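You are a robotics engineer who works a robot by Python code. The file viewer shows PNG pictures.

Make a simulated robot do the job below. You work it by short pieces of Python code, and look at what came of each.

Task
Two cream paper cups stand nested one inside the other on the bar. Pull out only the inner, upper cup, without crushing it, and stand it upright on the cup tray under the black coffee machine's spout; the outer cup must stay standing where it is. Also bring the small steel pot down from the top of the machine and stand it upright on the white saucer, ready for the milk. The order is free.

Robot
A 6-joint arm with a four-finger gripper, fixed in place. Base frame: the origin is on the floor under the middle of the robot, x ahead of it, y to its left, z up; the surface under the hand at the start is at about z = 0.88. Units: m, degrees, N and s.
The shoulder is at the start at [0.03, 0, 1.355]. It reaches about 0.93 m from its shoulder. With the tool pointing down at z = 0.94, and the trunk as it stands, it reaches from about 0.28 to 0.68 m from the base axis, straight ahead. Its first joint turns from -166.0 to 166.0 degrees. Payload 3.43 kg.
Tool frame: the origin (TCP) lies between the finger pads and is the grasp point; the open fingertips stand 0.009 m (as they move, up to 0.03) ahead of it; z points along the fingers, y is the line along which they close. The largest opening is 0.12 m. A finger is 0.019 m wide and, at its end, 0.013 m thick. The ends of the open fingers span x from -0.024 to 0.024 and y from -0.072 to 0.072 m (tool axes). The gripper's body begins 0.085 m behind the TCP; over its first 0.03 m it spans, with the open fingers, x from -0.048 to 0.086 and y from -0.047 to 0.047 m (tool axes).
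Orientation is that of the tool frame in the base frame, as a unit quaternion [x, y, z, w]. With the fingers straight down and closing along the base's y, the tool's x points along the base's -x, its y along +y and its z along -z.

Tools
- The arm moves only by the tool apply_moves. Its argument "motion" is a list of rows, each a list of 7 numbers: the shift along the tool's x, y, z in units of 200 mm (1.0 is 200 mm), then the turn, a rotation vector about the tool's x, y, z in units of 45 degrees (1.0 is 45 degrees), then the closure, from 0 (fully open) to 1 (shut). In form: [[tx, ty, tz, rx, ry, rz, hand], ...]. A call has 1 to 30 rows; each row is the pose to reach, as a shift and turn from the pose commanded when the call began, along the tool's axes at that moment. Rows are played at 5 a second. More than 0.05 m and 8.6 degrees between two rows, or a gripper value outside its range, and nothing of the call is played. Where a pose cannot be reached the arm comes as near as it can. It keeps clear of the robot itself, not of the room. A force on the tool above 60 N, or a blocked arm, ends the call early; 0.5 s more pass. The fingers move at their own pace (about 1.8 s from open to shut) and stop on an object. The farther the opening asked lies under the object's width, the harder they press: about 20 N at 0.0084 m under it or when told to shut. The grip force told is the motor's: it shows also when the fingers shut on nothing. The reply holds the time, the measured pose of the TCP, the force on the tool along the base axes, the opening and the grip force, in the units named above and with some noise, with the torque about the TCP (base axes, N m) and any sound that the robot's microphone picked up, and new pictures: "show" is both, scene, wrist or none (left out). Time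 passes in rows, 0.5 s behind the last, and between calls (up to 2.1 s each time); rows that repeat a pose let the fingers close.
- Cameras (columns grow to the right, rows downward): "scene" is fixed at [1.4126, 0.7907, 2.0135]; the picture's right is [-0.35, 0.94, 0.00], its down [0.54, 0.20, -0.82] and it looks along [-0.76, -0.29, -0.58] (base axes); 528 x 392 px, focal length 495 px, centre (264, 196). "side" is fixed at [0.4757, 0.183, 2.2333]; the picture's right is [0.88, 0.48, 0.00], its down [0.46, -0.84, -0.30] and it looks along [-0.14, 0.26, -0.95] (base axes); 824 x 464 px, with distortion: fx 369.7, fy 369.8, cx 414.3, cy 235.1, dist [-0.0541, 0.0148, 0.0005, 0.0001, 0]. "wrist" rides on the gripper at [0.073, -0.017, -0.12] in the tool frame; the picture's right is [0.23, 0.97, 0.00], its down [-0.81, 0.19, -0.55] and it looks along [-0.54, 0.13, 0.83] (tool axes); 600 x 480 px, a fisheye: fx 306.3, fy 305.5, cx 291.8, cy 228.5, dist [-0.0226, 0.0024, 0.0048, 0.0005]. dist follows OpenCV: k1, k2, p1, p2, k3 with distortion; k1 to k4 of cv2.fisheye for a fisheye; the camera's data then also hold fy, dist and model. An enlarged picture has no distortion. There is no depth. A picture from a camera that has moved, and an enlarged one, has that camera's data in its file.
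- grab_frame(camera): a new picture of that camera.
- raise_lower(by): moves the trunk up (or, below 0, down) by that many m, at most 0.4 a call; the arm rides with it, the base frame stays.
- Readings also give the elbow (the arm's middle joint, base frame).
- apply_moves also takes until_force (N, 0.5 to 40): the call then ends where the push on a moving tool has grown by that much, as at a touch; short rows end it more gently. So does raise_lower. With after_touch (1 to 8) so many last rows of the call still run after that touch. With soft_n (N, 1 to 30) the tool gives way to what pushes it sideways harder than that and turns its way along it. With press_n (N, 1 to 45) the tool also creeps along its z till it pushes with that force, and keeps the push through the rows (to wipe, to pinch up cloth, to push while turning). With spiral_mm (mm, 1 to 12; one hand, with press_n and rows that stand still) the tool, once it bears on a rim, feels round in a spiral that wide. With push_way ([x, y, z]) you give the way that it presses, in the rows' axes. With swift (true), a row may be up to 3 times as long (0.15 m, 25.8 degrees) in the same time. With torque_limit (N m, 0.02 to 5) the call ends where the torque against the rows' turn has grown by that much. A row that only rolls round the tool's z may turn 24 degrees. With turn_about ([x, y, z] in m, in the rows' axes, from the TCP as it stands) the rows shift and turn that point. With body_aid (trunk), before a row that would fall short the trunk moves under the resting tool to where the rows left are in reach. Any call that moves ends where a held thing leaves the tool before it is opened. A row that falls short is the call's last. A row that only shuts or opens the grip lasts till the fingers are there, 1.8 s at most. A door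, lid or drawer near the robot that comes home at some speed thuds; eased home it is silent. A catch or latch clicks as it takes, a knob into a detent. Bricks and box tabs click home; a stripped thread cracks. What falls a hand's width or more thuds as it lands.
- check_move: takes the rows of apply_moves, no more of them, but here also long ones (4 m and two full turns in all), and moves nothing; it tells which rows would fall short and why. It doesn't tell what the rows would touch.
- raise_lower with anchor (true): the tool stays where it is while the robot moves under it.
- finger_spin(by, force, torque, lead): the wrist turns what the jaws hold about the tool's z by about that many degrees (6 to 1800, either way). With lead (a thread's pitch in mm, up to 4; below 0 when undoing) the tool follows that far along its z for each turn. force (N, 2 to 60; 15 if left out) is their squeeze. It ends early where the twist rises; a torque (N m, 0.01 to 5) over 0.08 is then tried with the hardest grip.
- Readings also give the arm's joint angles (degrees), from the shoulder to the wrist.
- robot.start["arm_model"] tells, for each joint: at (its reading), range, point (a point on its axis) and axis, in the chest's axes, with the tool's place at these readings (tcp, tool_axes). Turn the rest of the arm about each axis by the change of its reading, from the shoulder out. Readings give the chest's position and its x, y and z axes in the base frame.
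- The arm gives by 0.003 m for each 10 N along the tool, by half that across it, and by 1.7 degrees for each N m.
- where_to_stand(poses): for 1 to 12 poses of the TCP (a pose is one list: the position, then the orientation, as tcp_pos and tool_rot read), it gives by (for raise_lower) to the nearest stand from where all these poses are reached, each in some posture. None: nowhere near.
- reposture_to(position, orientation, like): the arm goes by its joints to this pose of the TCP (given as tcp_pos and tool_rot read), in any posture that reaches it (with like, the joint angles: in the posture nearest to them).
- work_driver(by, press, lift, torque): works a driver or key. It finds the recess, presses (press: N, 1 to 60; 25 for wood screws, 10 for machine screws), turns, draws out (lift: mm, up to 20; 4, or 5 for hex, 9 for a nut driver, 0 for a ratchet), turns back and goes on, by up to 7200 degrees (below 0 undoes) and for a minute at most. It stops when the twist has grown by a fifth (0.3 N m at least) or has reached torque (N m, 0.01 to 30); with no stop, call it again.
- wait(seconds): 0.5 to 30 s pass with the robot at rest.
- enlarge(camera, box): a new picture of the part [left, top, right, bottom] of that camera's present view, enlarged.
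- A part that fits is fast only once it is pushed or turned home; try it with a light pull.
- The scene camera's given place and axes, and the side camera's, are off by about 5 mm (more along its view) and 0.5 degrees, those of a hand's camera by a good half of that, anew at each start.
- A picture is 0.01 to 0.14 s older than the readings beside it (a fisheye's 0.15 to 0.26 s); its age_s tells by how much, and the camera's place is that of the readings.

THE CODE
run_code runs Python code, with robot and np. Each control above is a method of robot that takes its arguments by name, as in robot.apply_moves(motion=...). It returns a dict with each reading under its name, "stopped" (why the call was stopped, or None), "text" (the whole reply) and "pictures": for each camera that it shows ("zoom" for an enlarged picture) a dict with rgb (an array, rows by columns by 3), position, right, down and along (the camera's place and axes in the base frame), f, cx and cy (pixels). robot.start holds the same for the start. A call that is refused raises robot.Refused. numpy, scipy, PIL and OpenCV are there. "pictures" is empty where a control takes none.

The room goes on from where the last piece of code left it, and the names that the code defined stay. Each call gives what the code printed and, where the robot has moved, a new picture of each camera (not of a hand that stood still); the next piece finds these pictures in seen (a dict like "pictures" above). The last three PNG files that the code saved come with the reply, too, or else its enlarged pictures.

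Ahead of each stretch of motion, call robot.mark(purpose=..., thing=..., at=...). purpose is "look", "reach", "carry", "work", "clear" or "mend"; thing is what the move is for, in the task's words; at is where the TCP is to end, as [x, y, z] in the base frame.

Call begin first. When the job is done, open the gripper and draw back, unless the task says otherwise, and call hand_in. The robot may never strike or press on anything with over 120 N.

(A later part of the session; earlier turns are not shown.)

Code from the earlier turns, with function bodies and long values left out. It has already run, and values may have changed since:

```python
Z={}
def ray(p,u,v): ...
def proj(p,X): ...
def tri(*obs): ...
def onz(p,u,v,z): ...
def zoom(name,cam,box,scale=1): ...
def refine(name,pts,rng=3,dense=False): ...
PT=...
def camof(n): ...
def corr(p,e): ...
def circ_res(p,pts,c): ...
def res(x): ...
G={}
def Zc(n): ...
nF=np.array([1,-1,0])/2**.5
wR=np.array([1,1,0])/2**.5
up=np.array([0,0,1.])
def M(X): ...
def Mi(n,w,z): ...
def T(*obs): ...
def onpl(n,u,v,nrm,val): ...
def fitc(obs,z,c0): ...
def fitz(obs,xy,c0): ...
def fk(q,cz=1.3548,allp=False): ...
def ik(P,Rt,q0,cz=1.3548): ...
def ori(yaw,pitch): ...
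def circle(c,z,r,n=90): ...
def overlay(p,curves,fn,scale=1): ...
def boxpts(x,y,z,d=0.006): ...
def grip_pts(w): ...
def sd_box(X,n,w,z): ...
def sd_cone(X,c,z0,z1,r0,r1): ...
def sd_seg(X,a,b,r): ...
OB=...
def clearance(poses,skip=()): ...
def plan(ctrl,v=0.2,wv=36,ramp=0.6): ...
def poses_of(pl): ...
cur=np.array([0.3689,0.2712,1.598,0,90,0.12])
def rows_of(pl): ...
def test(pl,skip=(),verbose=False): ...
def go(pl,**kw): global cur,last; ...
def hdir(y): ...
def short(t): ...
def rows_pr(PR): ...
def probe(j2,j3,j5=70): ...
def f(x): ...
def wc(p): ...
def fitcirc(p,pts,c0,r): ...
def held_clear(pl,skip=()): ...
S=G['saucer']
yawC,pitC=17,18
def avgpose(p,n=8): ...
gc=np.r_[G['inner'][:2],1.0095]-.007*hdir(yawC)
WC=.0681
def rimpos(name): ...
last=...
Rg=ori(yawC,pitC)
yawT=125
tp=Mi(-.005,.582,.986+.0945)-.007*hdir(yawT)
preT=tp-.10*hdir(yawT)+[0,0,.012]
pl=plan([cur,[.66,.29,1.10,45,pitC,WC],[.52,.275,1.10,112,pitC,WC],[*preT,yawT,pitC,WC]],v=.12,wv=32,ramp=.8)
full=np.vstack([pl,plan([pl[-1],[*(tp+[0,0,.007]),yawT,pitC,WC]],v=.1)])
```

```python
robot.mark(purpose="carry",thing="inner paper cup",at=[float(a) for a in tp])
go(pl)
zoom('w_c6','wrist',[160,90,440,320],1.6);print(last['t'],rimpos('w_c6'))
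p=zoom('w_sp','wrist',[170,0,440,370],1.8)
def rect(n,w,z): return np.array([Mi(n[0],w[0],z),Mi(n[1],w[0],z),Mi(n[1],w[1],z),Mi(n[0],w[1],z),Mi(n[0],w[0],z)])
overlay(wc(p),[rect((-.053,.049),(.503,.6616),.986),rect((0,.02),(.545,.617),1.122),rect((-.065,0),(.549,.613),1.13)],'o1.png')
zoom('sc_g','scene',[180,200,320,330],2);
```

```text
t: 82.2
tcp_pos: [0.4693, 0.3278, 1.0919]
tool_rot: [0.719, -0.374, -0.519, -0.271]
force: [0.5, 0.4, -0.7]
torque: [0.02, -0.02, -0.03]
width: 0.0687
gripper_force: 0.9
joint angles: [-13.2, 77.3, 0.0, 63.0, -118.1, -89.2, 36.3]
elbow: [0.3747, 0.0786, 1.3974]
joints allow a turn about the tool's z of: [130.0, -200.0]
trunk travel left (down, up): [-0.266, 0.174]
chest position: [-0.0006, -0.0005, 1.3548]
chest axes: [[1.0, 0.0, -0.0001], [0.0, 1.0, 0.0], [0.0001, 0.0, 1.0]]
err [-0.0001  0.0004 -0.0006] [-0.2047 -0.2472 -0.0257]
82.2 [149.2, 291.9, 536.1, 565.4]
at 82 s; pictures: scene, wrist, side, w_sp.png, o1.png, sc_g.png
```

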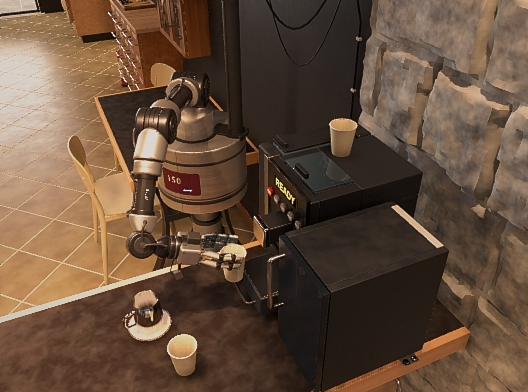

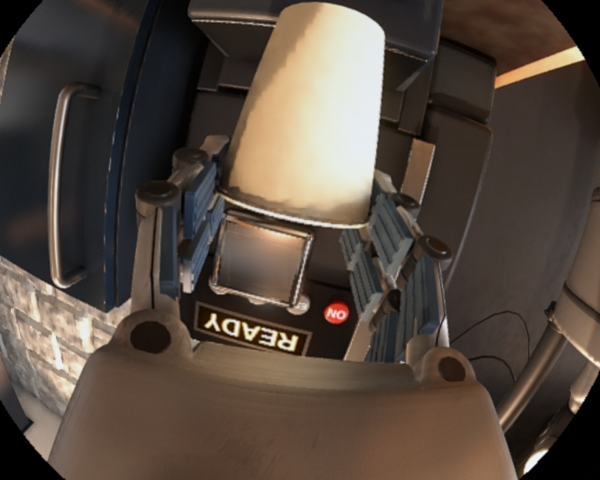

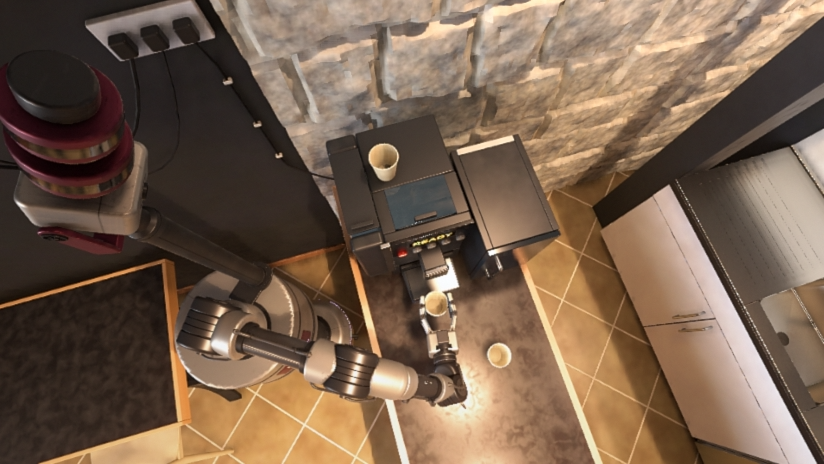

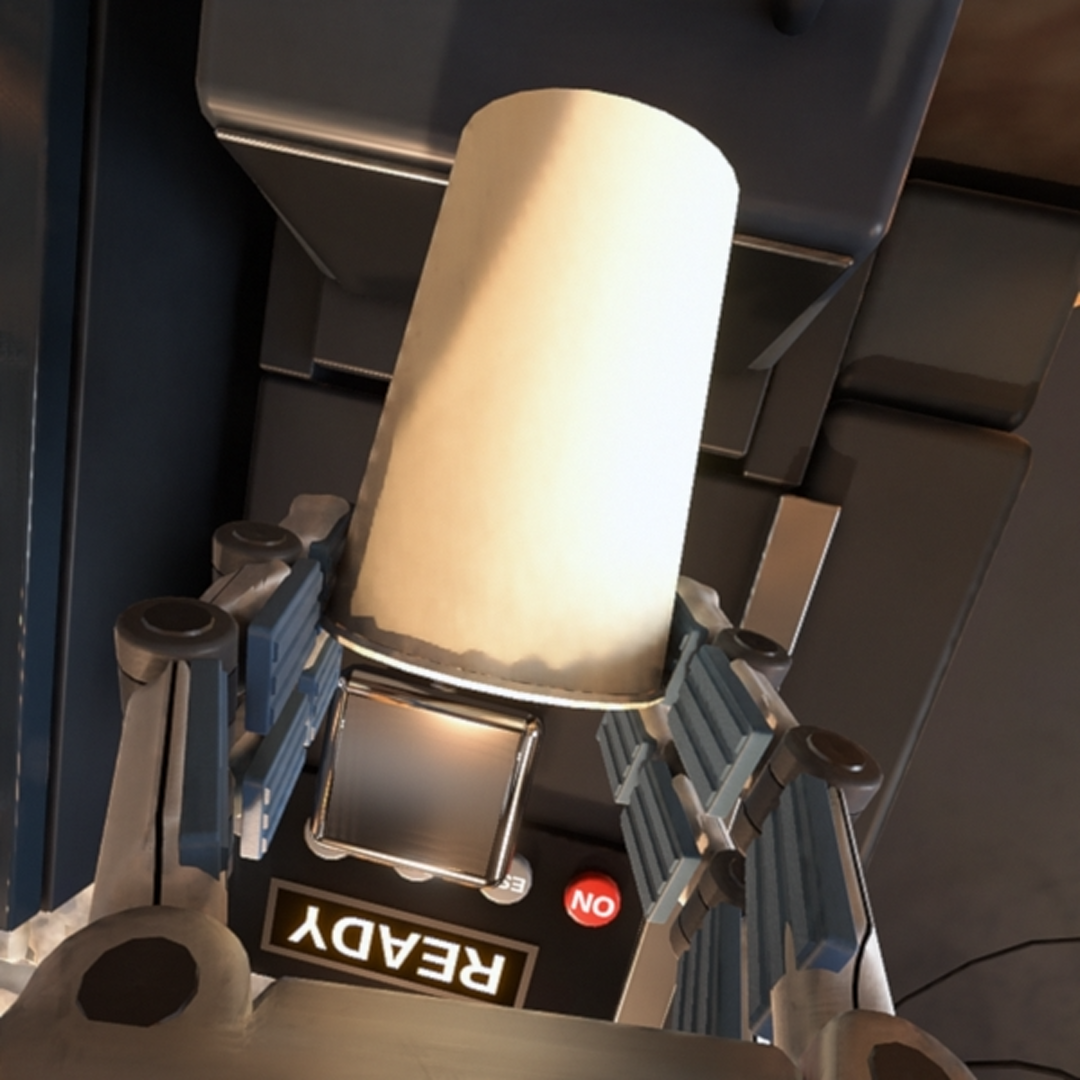

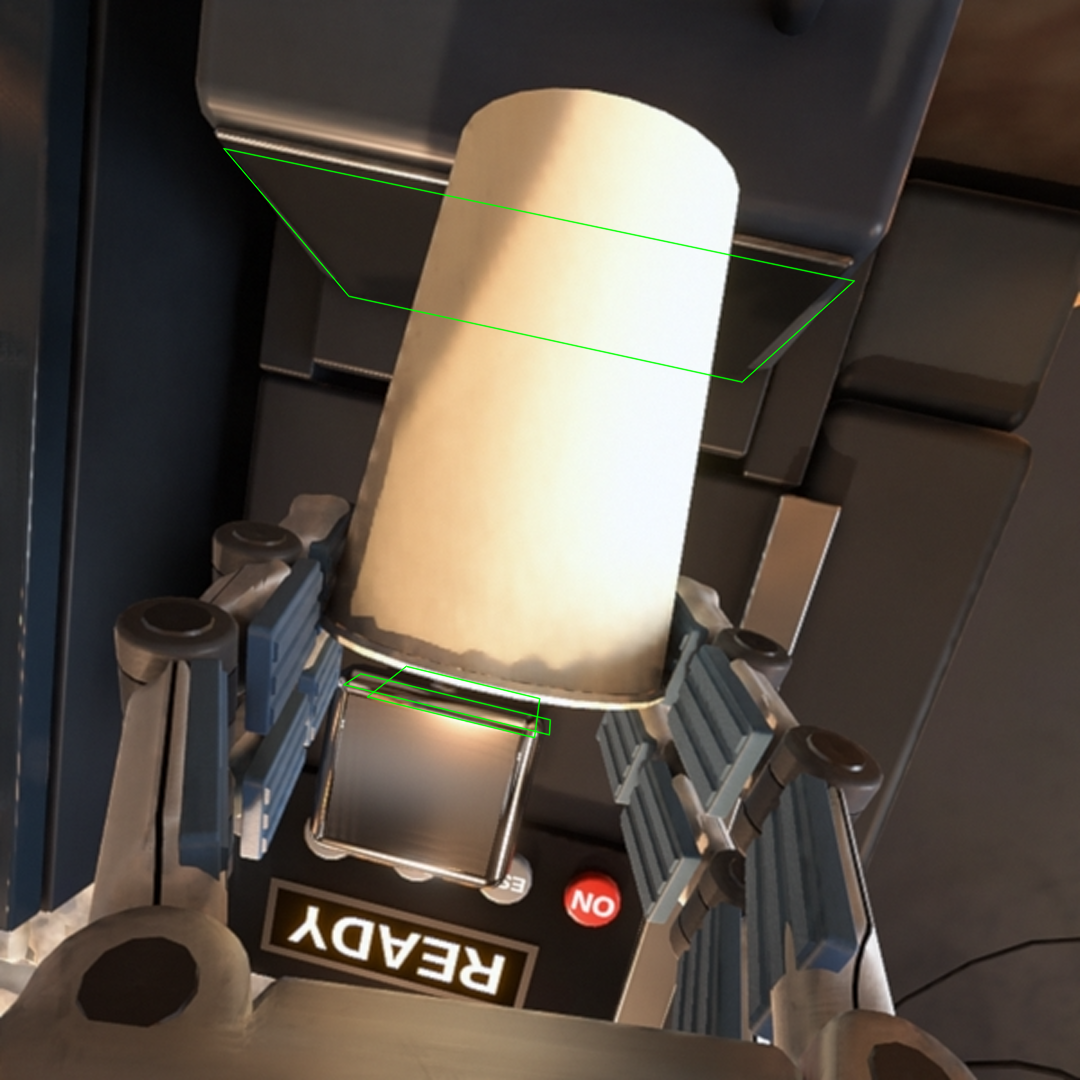

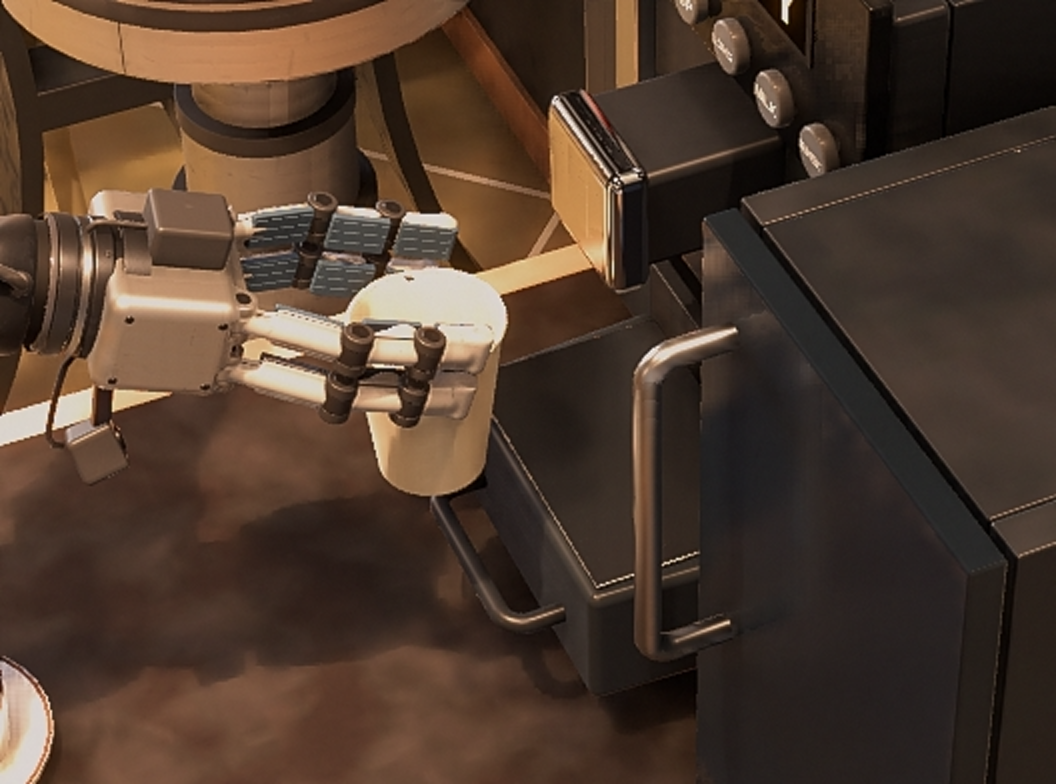

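```python
p=wc(Z['w_sp'])
for nm,uv,o in [('FR',(216,136),PT['trayFR']),('FL',(851,264),PT['trayFL']),('red',(593,903),PT['red'])]:
    X,e=tri((p,*uv),(p,*uv),(p,*uv),(p,*uv),*[(Zc(n),u,v) for n,u,v in o]); print(nm,M(X),e[3:])
print('tray on n=.0495',M(onpl(p,216,136,nF,.0495)),M(onpl(p,851,264,nF,.0495)))
print('plate bottom',[M(onpl(p,u,v,nF,n)) for u,v,n in[(365,670,.005),(530,712,.005),(333,740,.012),(530,780,.008),(400,868,.014)]])
print('cup base',fitcirc(p,[(464,130),(480,108),(510,94),(555,88),(600,91),(650,105),(700,133),(730,165),(738,190)],[.465,.333,.997],.0262))
print('cup rim',fitcirc(p,[(345,643),(380,660),(440,680),(500,694),(560,703),(610,705),(650,701)],[.465,.333,1.087],.038), cur[:3]+.007*hdir(yawT))
q=zoom('w_nz','wrist',[215,185,325,260],1.8)
```

```text
FR [0.0494 0.6628 0.9844] [0.0009, 0.0025, 0.0009, 0.0008]
FL [0.049  0.504  0.9831] [0.001, 0.0028, 0.0014, 0.0007]
red [-0.0509  0.5009  1.2176] [0.0008, 0.0026, 0.0013]
tray on n=.0495 [0.0495 0.6637 0.9839] [0.0495 0.5051 0.9829]
plate bottom [array([0.005 , 0.6144, 1.119 ]), array([0.005 , 0.553 , 1.1197]), array([0.012 , 0.6198, 1.1454]), array([0.008 , 0.5471, 1.1436]), array([0.014 , 0.5861, 1.1875])]
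cup base (array([0.4633, 0.3371, 0.9952]), np.float64(5.9043959092804345e-05))
cup rim (array([0.4596, 0.3421, 1.0885]), np.float64(0.0006097186177526921)) [0.4654 0.3332 1.0925]
at 82 s; pictures: w_nz.png
```

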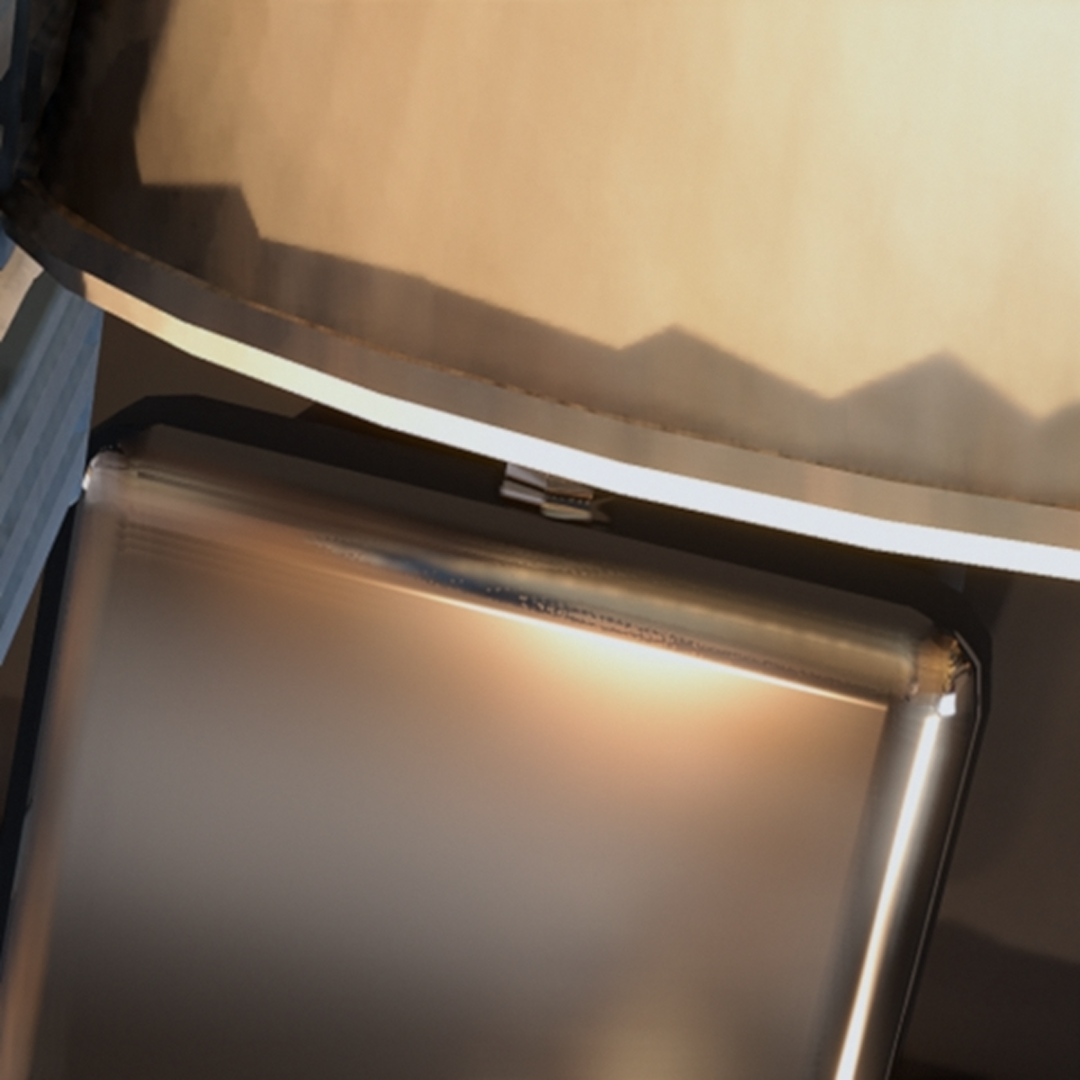

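```python
pq=wc(q); print('nozzle',M(onpl(pq,552,495,wR,.5837)),M(pq['position']))
OB['spout']=lambda X:np.minimum(sd_box(X,(0,.021),(.547,.620),(1.119,1.187)),sd_box(X,(-.065,0),(.55,.617),(1.126,1.18)))
OB['tray']=lambda X:sd_box(X,(-.06,.054),(.499,.668),(.88,.9835))
yawT=134
tp=Mi(-.008,.5837,1.0795)-.008*hdir(yawT)
pl=plan([cur,[*(Mi(.05,.583,1.0845)),yawT,pitC,WC],[tp[0],tp[1],1.0845,yawT,pitC,WC]],v=.06,wv=15,ramp=.6)
print(clearance(poses_of(pl),('inner',)),held_clear(pl,('inner',)),len(pl))
robot.mark(purpose="carry",thing="inner paper cup",at=[float(a) for a in tp])
go(pl)
zoom('w_c6','wrist',[160,90,440,320],1.6);print(last['t'],rimpos('w_c6'))
p2=zoom('w_sp2','wrist',[170,0,440,370],1.8)
zoom('sc_g','scene',[200,200,310,320],2);
```

```text
nozzle [0.0155 0.5837 1.1153] [0.2367 0.5565 1.0613]
{'machine': (0.0266, 'pad', 11), 'spout': (0.0022, 'pad', 11)} {'machine': (0.0152, 11), 'spout': (0.035, 3), 'tray': (0.0065, 11), 'trayh': (0.0417, 7)} 12
t: 84.8
tcp_pos: [0.4146, 0.4134, 1.0835]
tool_rot: [0.744, -0.315, -0.542, -0.232]
force: [1.3, -0.4, -0.7]
torque: [0.09, -0.01, 0.06]
width: 0.0687
gripper_force: 0.7
joint angles: [-23.9, 80.2, 0.0, 58.2, -116.5, -89.3, 38.4]
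elbow: [0.3541, 0.1443, 1.3786]
joints allow a turn about the tool's z of: [130.0, -210.0]
trunk travel left (down, up): [-0.266, 0.174]
chest position: [-0.0005, -0.0006, 1.3548]
chest axes: [[1.0, 0.0, -0.0002], [0.0, 1.0, 0.0001], [0.0002, -0.0001, 1.0]]
err [ 0.002   0.0008 -0.001 ] [ 0.3204  0.0102 -0.0509]
84.8 [145.0, 3.9, 535.9, 565.3]
at 85 s; pictures: scene, wrist, side, w_c6.png, w_sp2.png, sc_g.png
```

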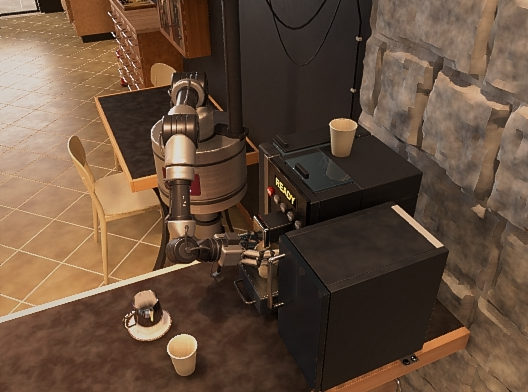

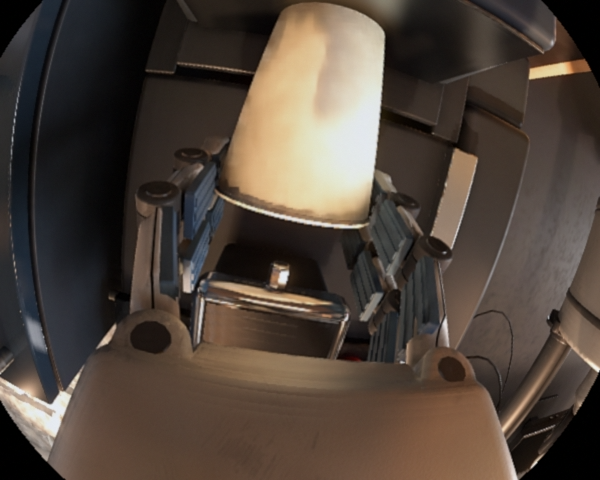

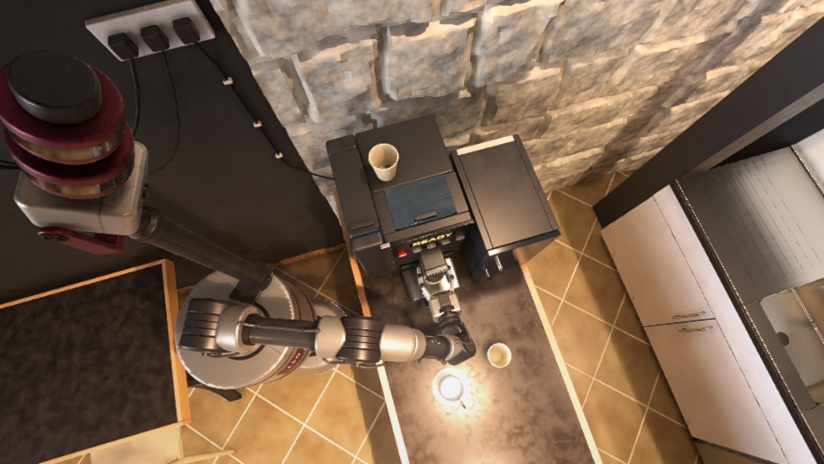

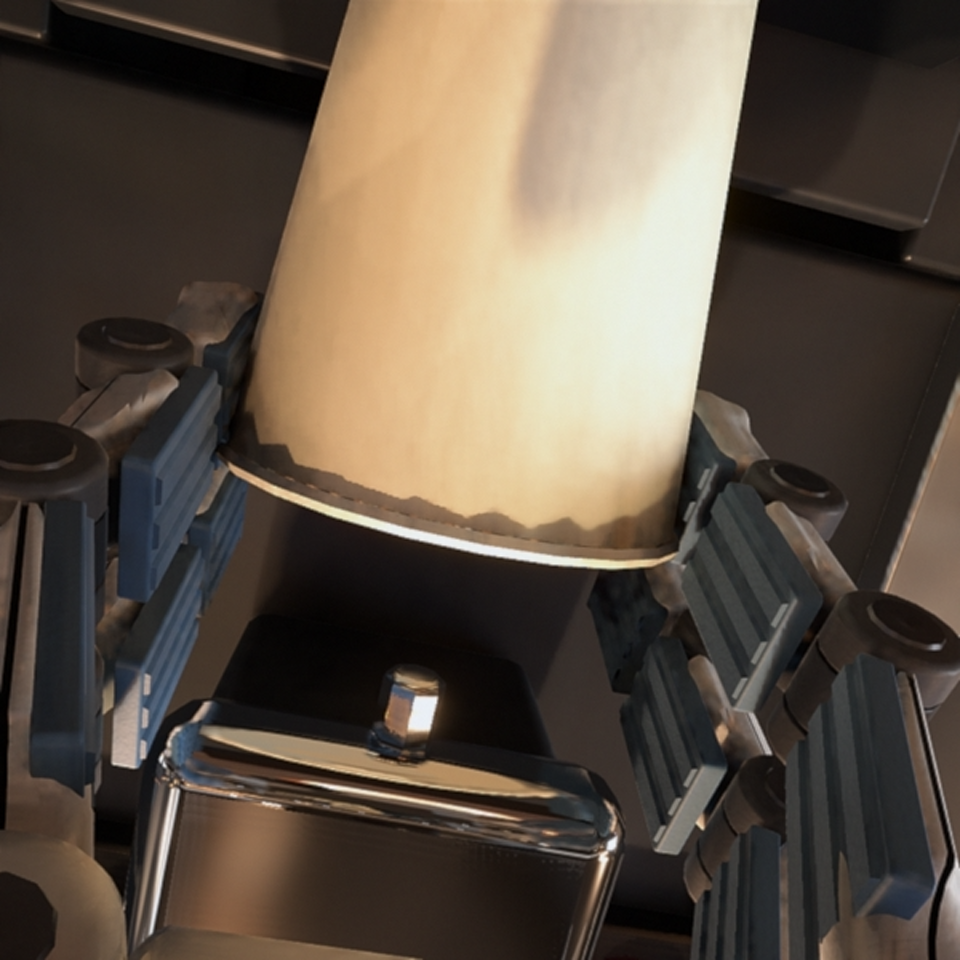

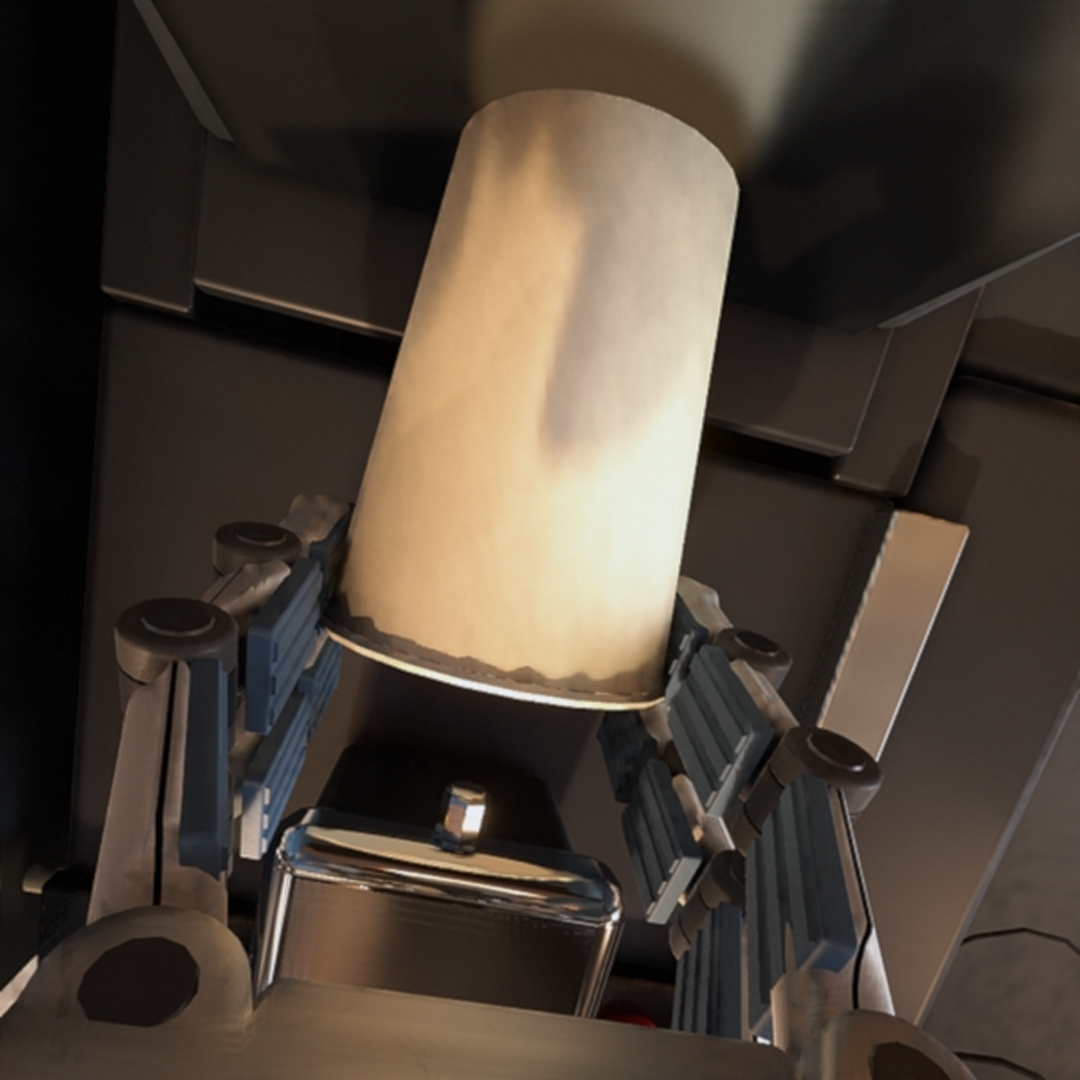

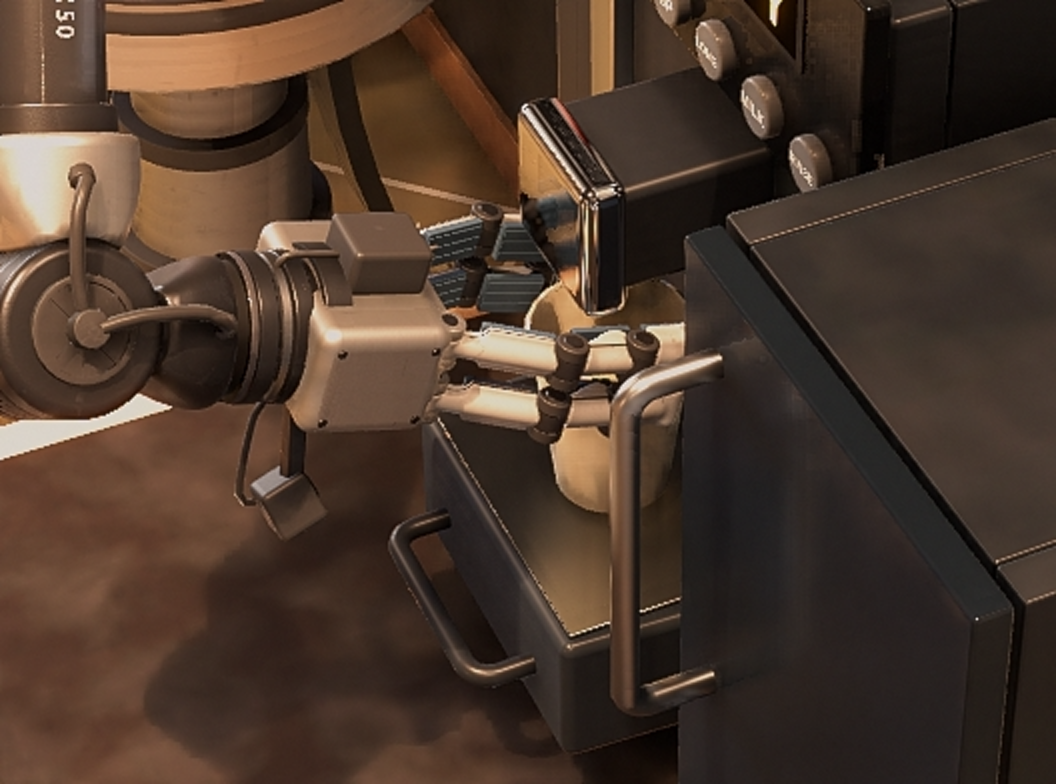

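```python
pp=wc(p2)
print('nozzle',M(tri((pp,458,833),(pq,553,500))[0]),M(onpl(pp,458,833,up,1.121)))
cb=fitcirc(pp,[(464,130),(480,108),(510,94),(555,88.5),(600,91.5),(650,105),(700,133),(730,165),(738,190)],[.41,.42,.988],.0262)[0]; print('base',M(cb))
a=onpl(pp,600,91.5,nF,M(cb)[0]+.0262); b=onpl(pp,615,12,nF,M(cb)[0]+.0262); print(M(a),M(b),'gap',(a[2]-b[2])/2)
print('tray back',M(onpl(pp,232,140,nF,-.053)),M(onpl(pp,878,326,nF,-.053)))
```

```text
nozzle [0.0043 0.5846 1.1181] [-0.0024  0.5836  1.121 ]
base [-0.0097  0.5852  0.9873]
[0.0165 0.5902 0.9875] [0.0165 0.5906 0.9778] gap 0.004892290608076555
tray back [-0.053   0.6678  0.9807] [-0.053   0.5008  0.9808]
at 85 s; pictures: none, as the robot has not moved
```

```python
tp=cur[:3]+.006*nF+[0,0,-.0055]
robot.mark(purpose="carry",thing="inner paper cup",at=[float(a) for a in tp])
go(plan([cur,[*(tp+[0,0,.003]),yawT,pitC,WC],[*tp,yawT,pitC,WC]],v=.014,ramp=.3))
zoom('w_c6','wrist',[160,90,440,320],1.6);print(last['t'],rimpos('w_c6'))
p2=zoom('w_sp2','wrist',[170,0,440,370],1.8)
zoom('sc_g','scene',[200,200,310,320],2);
```

```text
t: 85.8
tcp_pos: [0.4166, 0.4088, 1.0791]
tool_rot: [0.744, -0.315, -0.542, -0.232]
force: [0.8, -1.0, 1.2]
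torque: [-0.01, 0.01, -0.03]
width: 0.0687
gripper_force: 0.2
joint angles: [-23.4, 81.0, 0.0, 57.2, -116.9, -89.6, 38.5]
elbow: [0.357, 0.1423, 1.3708]
joints allow a turn about the tool's z of: [130.0, -210.0]
trunk travel left (down, up): [-0.266, 0.174]
chest position: [-0.0007, -0.0005, 1.3548]
chest axes: [[1.0, 0.0, 0.0], [0.0, 1.0, 0.0], [0.0, 0.0, 1.0]]
err [-0.0003  0.0004  0.0001] [ 0.3204  0.0102 -0.0509]
85.8 [146.1, 1.6, 535.9, 565.2]
at 86 s; pictures: scene, wrist, side, w_c6.png, w_sp2.png, sc_g.png
```

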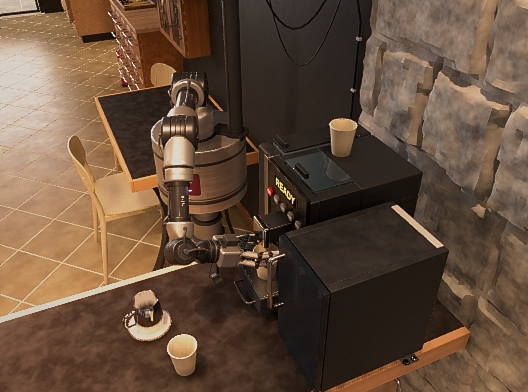

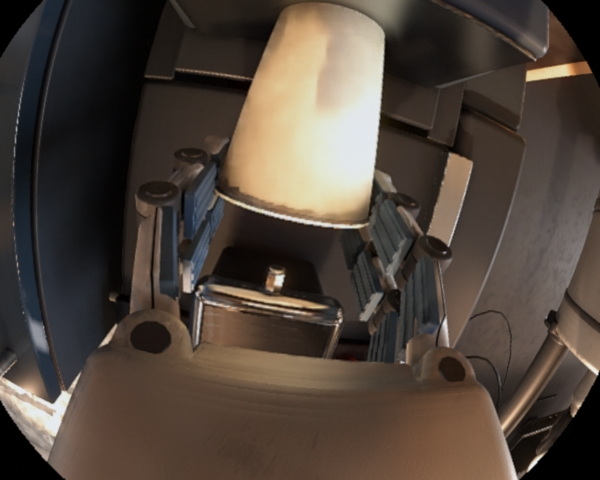

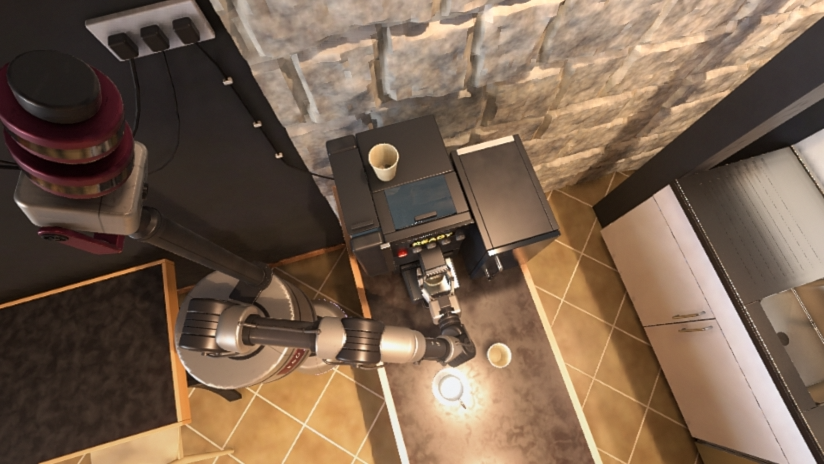

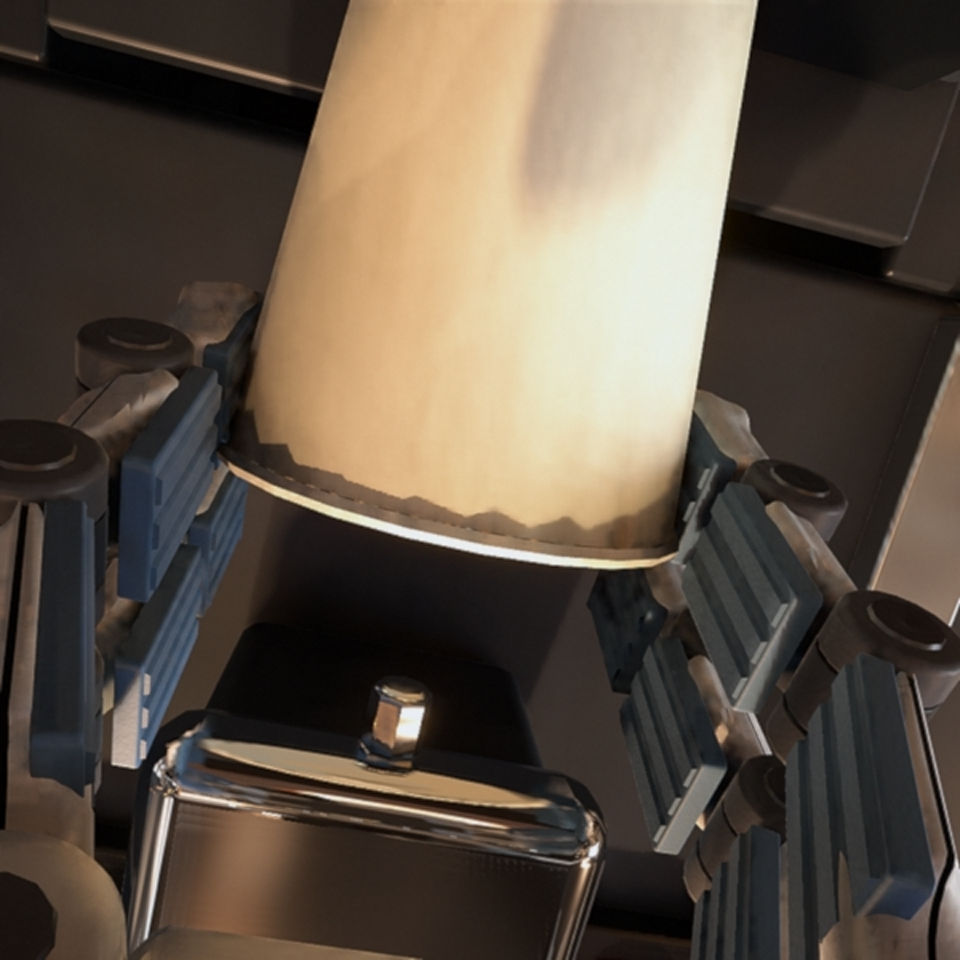

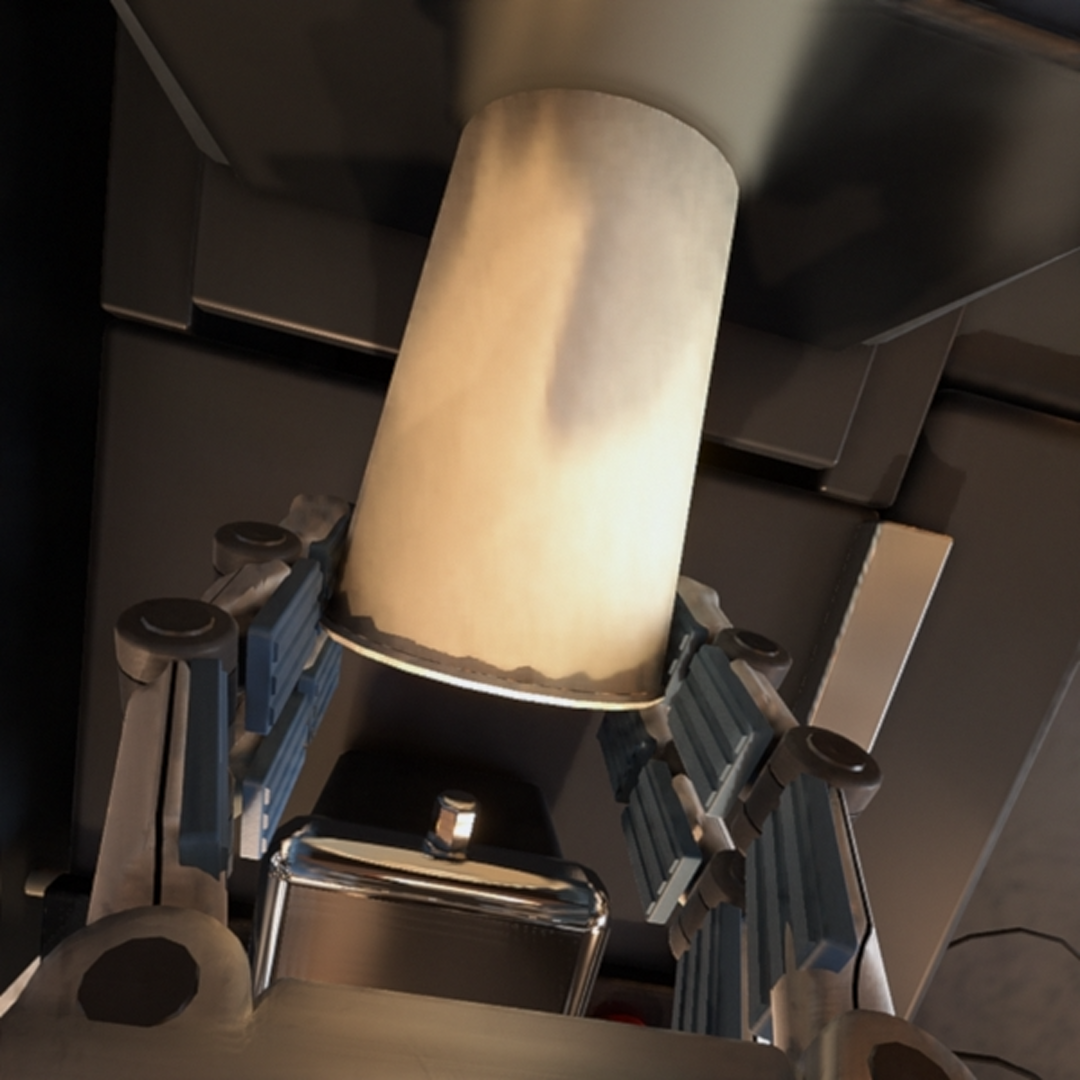

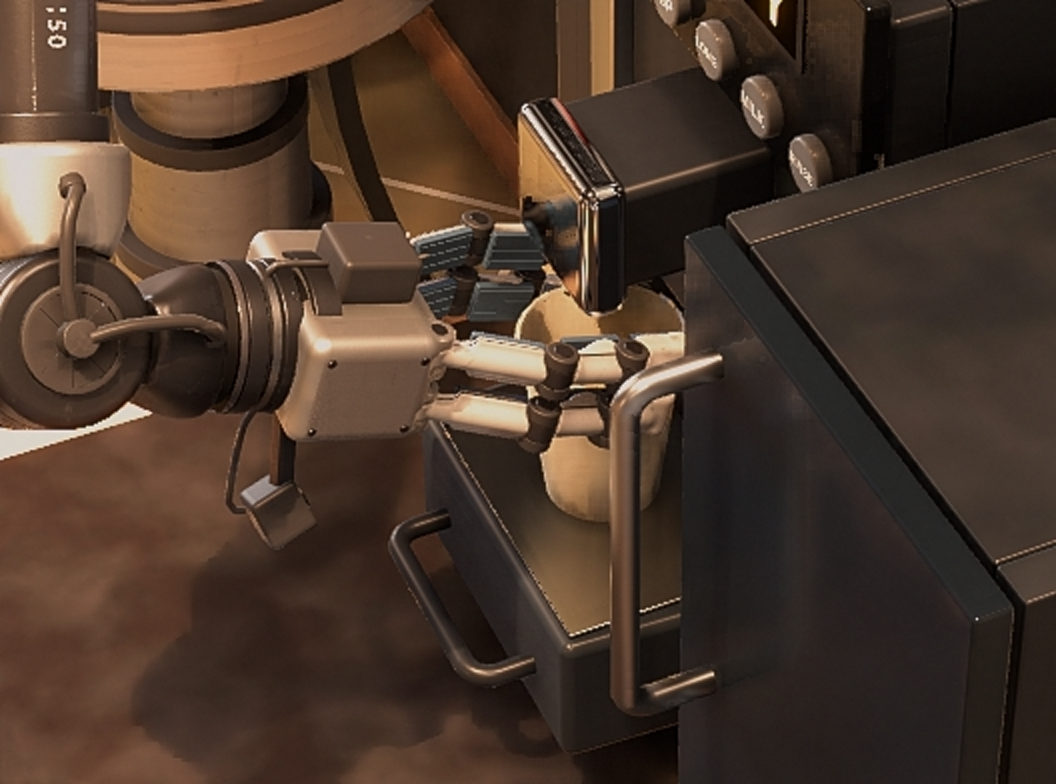

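```python
op=np.r_[cur[:5],.098]
e1=cur[:3]-.085*hdir(yawT); e2=cur[:3]-.145*hdir(yawT)+[0,0,.045]
pl=np.vstack([op,plan([op,[*e1,yawT,pitC,.105],[*e2,yawT,pitC,.12]],v=.11,ramp=.5)])
OB['inner']=lambda X:sd_cone(X,Mi(-.003,.584,0),.983,1.074,.026,.038)
c=clearance(poses_of(pl)); print(c)
t=robot.check_move(motion=rows_of(pl))['text']; print(t)
if 'every row' in t and min(v[0] for v in c.values())>.005:
    robot.mark(purpose="clear",thing="inner paper cup",at=[float(a) for a in e2])
    go(pl)
pa=zoom('sc_f1','scene',[110,280,230,385],2)
overlay(Zc('sc_f1'),[circle([.7199,.298],.9715,.0384),circle(S,S[2],S[3]),circle(S,.991,.0362)],'sc_f1.png')
zoom('sc_f2','scene',[190,100,440,330],2)
zoom('w_f','wrist',[130,0,440,280],1.6);
```

```text
{'machine': (0.0394, 'pad', 0), 'spout': (0.0157, 'pad', 0), 'inner': (0.0111, 'pad', 0)}
every row is in reach
t: 89.2
tcp_pos: [0.5176, 0.3061, 1.1222]
tool_rot: [0.746, -0.316, -0.54, -0.229]
force: [0.2, 0.3, -0.4]
torque: [0.0, -0.01, -0.01]
width: 0.1192
gripper_force: 0.0
joint angles: [-11.7, 94.7, 0.0, 17.6, -120.9, -110.6, 56.6]
elbow: [0.3746, 0.07, 1.2876]
joints allow a turn about the tool's z of: [110.0, -230.0]
trunk travel left (down, up): [-0.266, 0.174]
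chest position: [-0.0007, -0.0005, 1.3548]
chest axes: [[1.0, 0.0, 0.0], [0.0, 1.0, 0.0], [0.0, 0.0, 1.0]]
err [-0.      0.002  -0.0018] [-0.1226 -0.1494  0.0696]
at 89 s; pictures: scene, wrist, side, sc_f1.png, sc_f2.png, w_f.png
```

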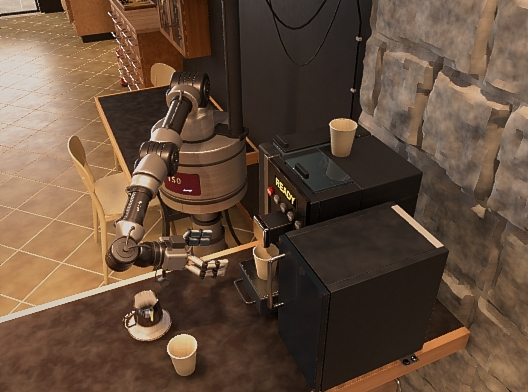

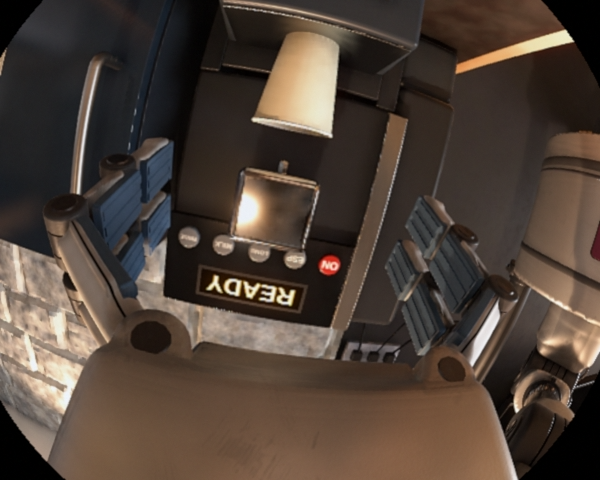

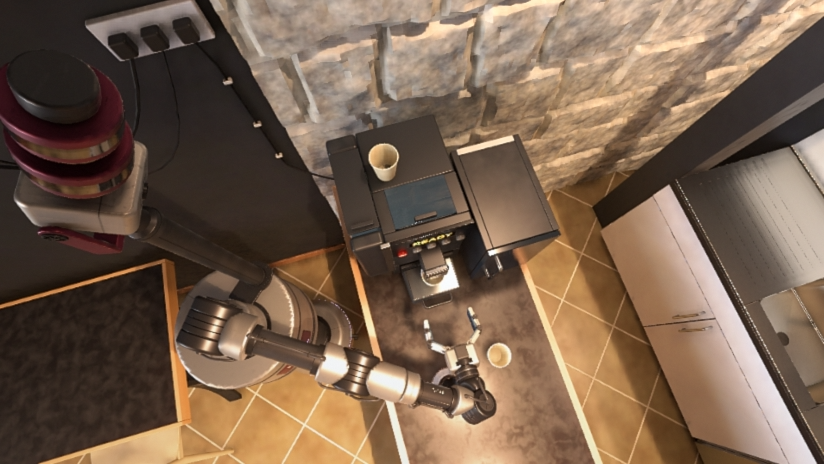

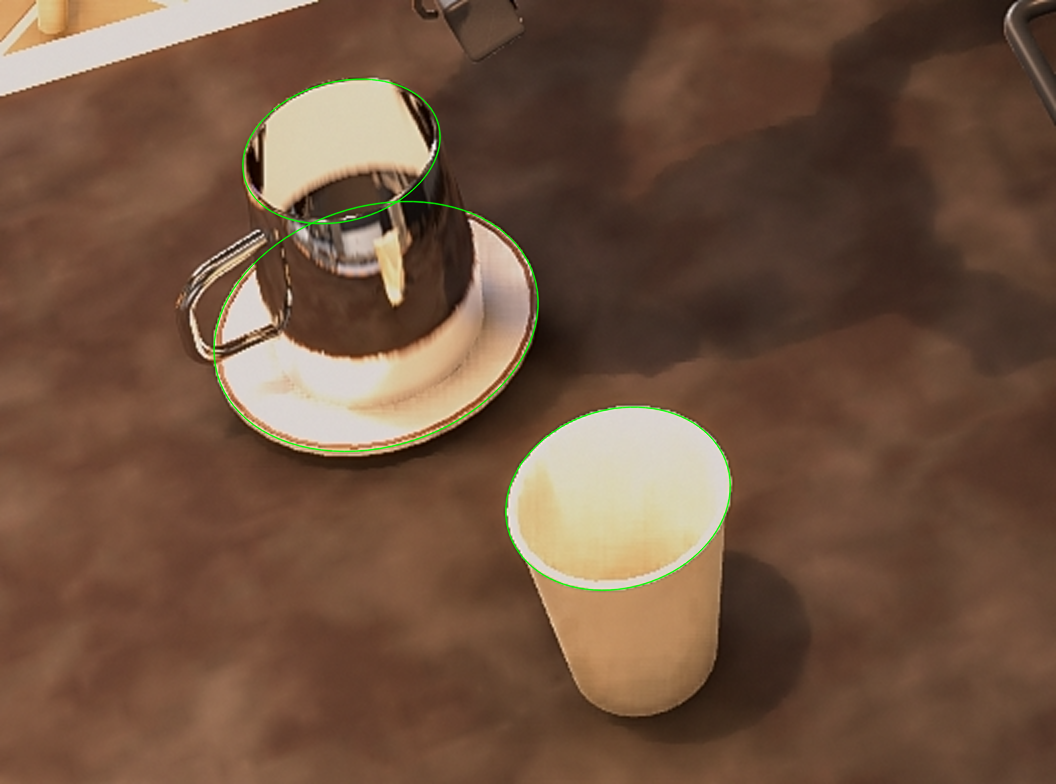

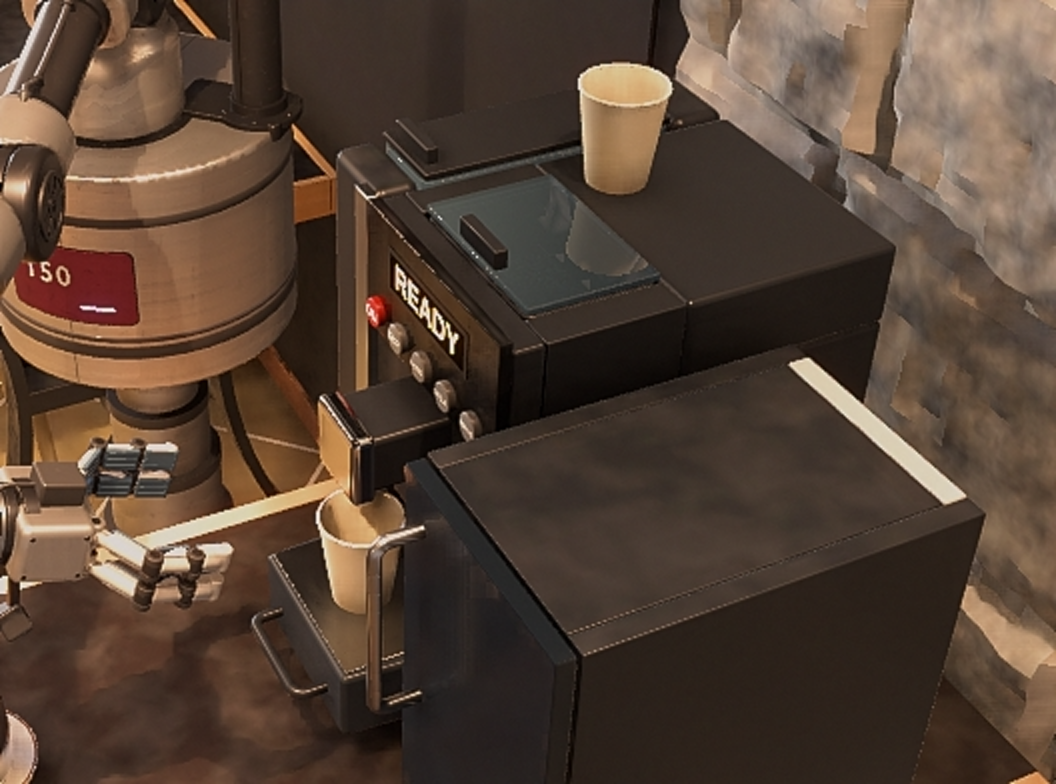

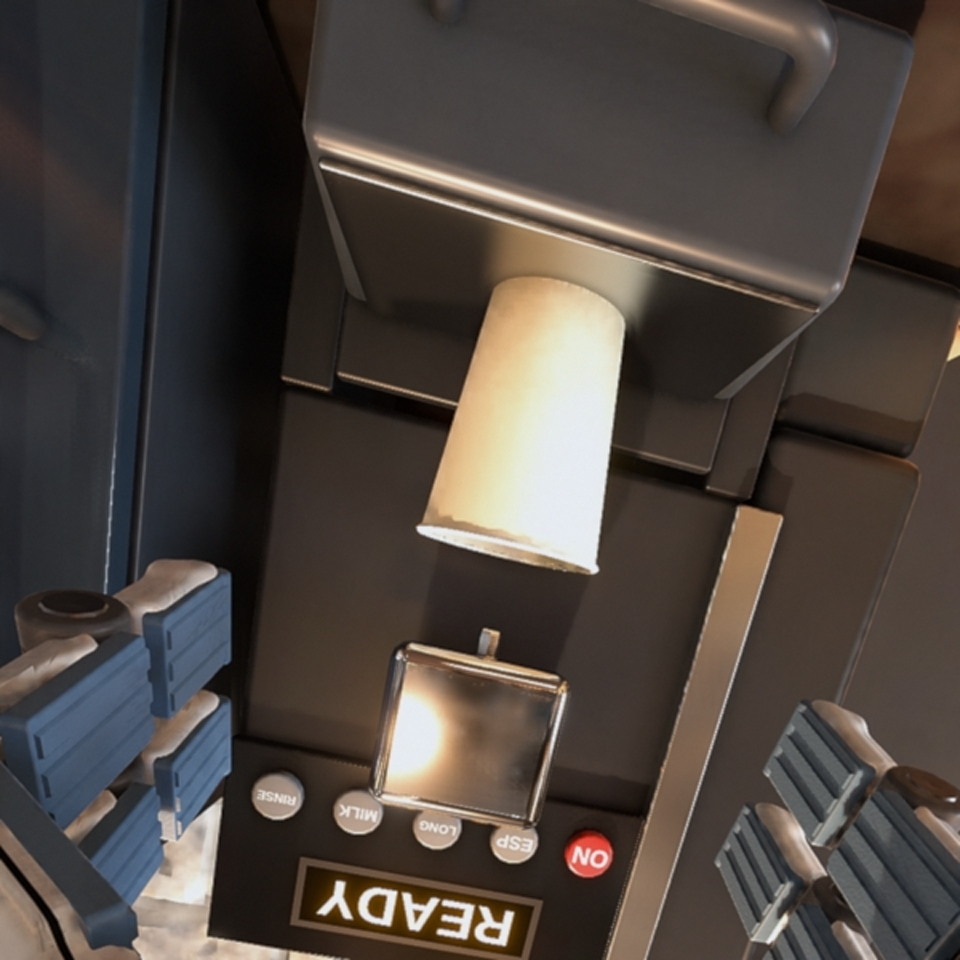

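Request:
hand_in()

```text
Handed in.
```

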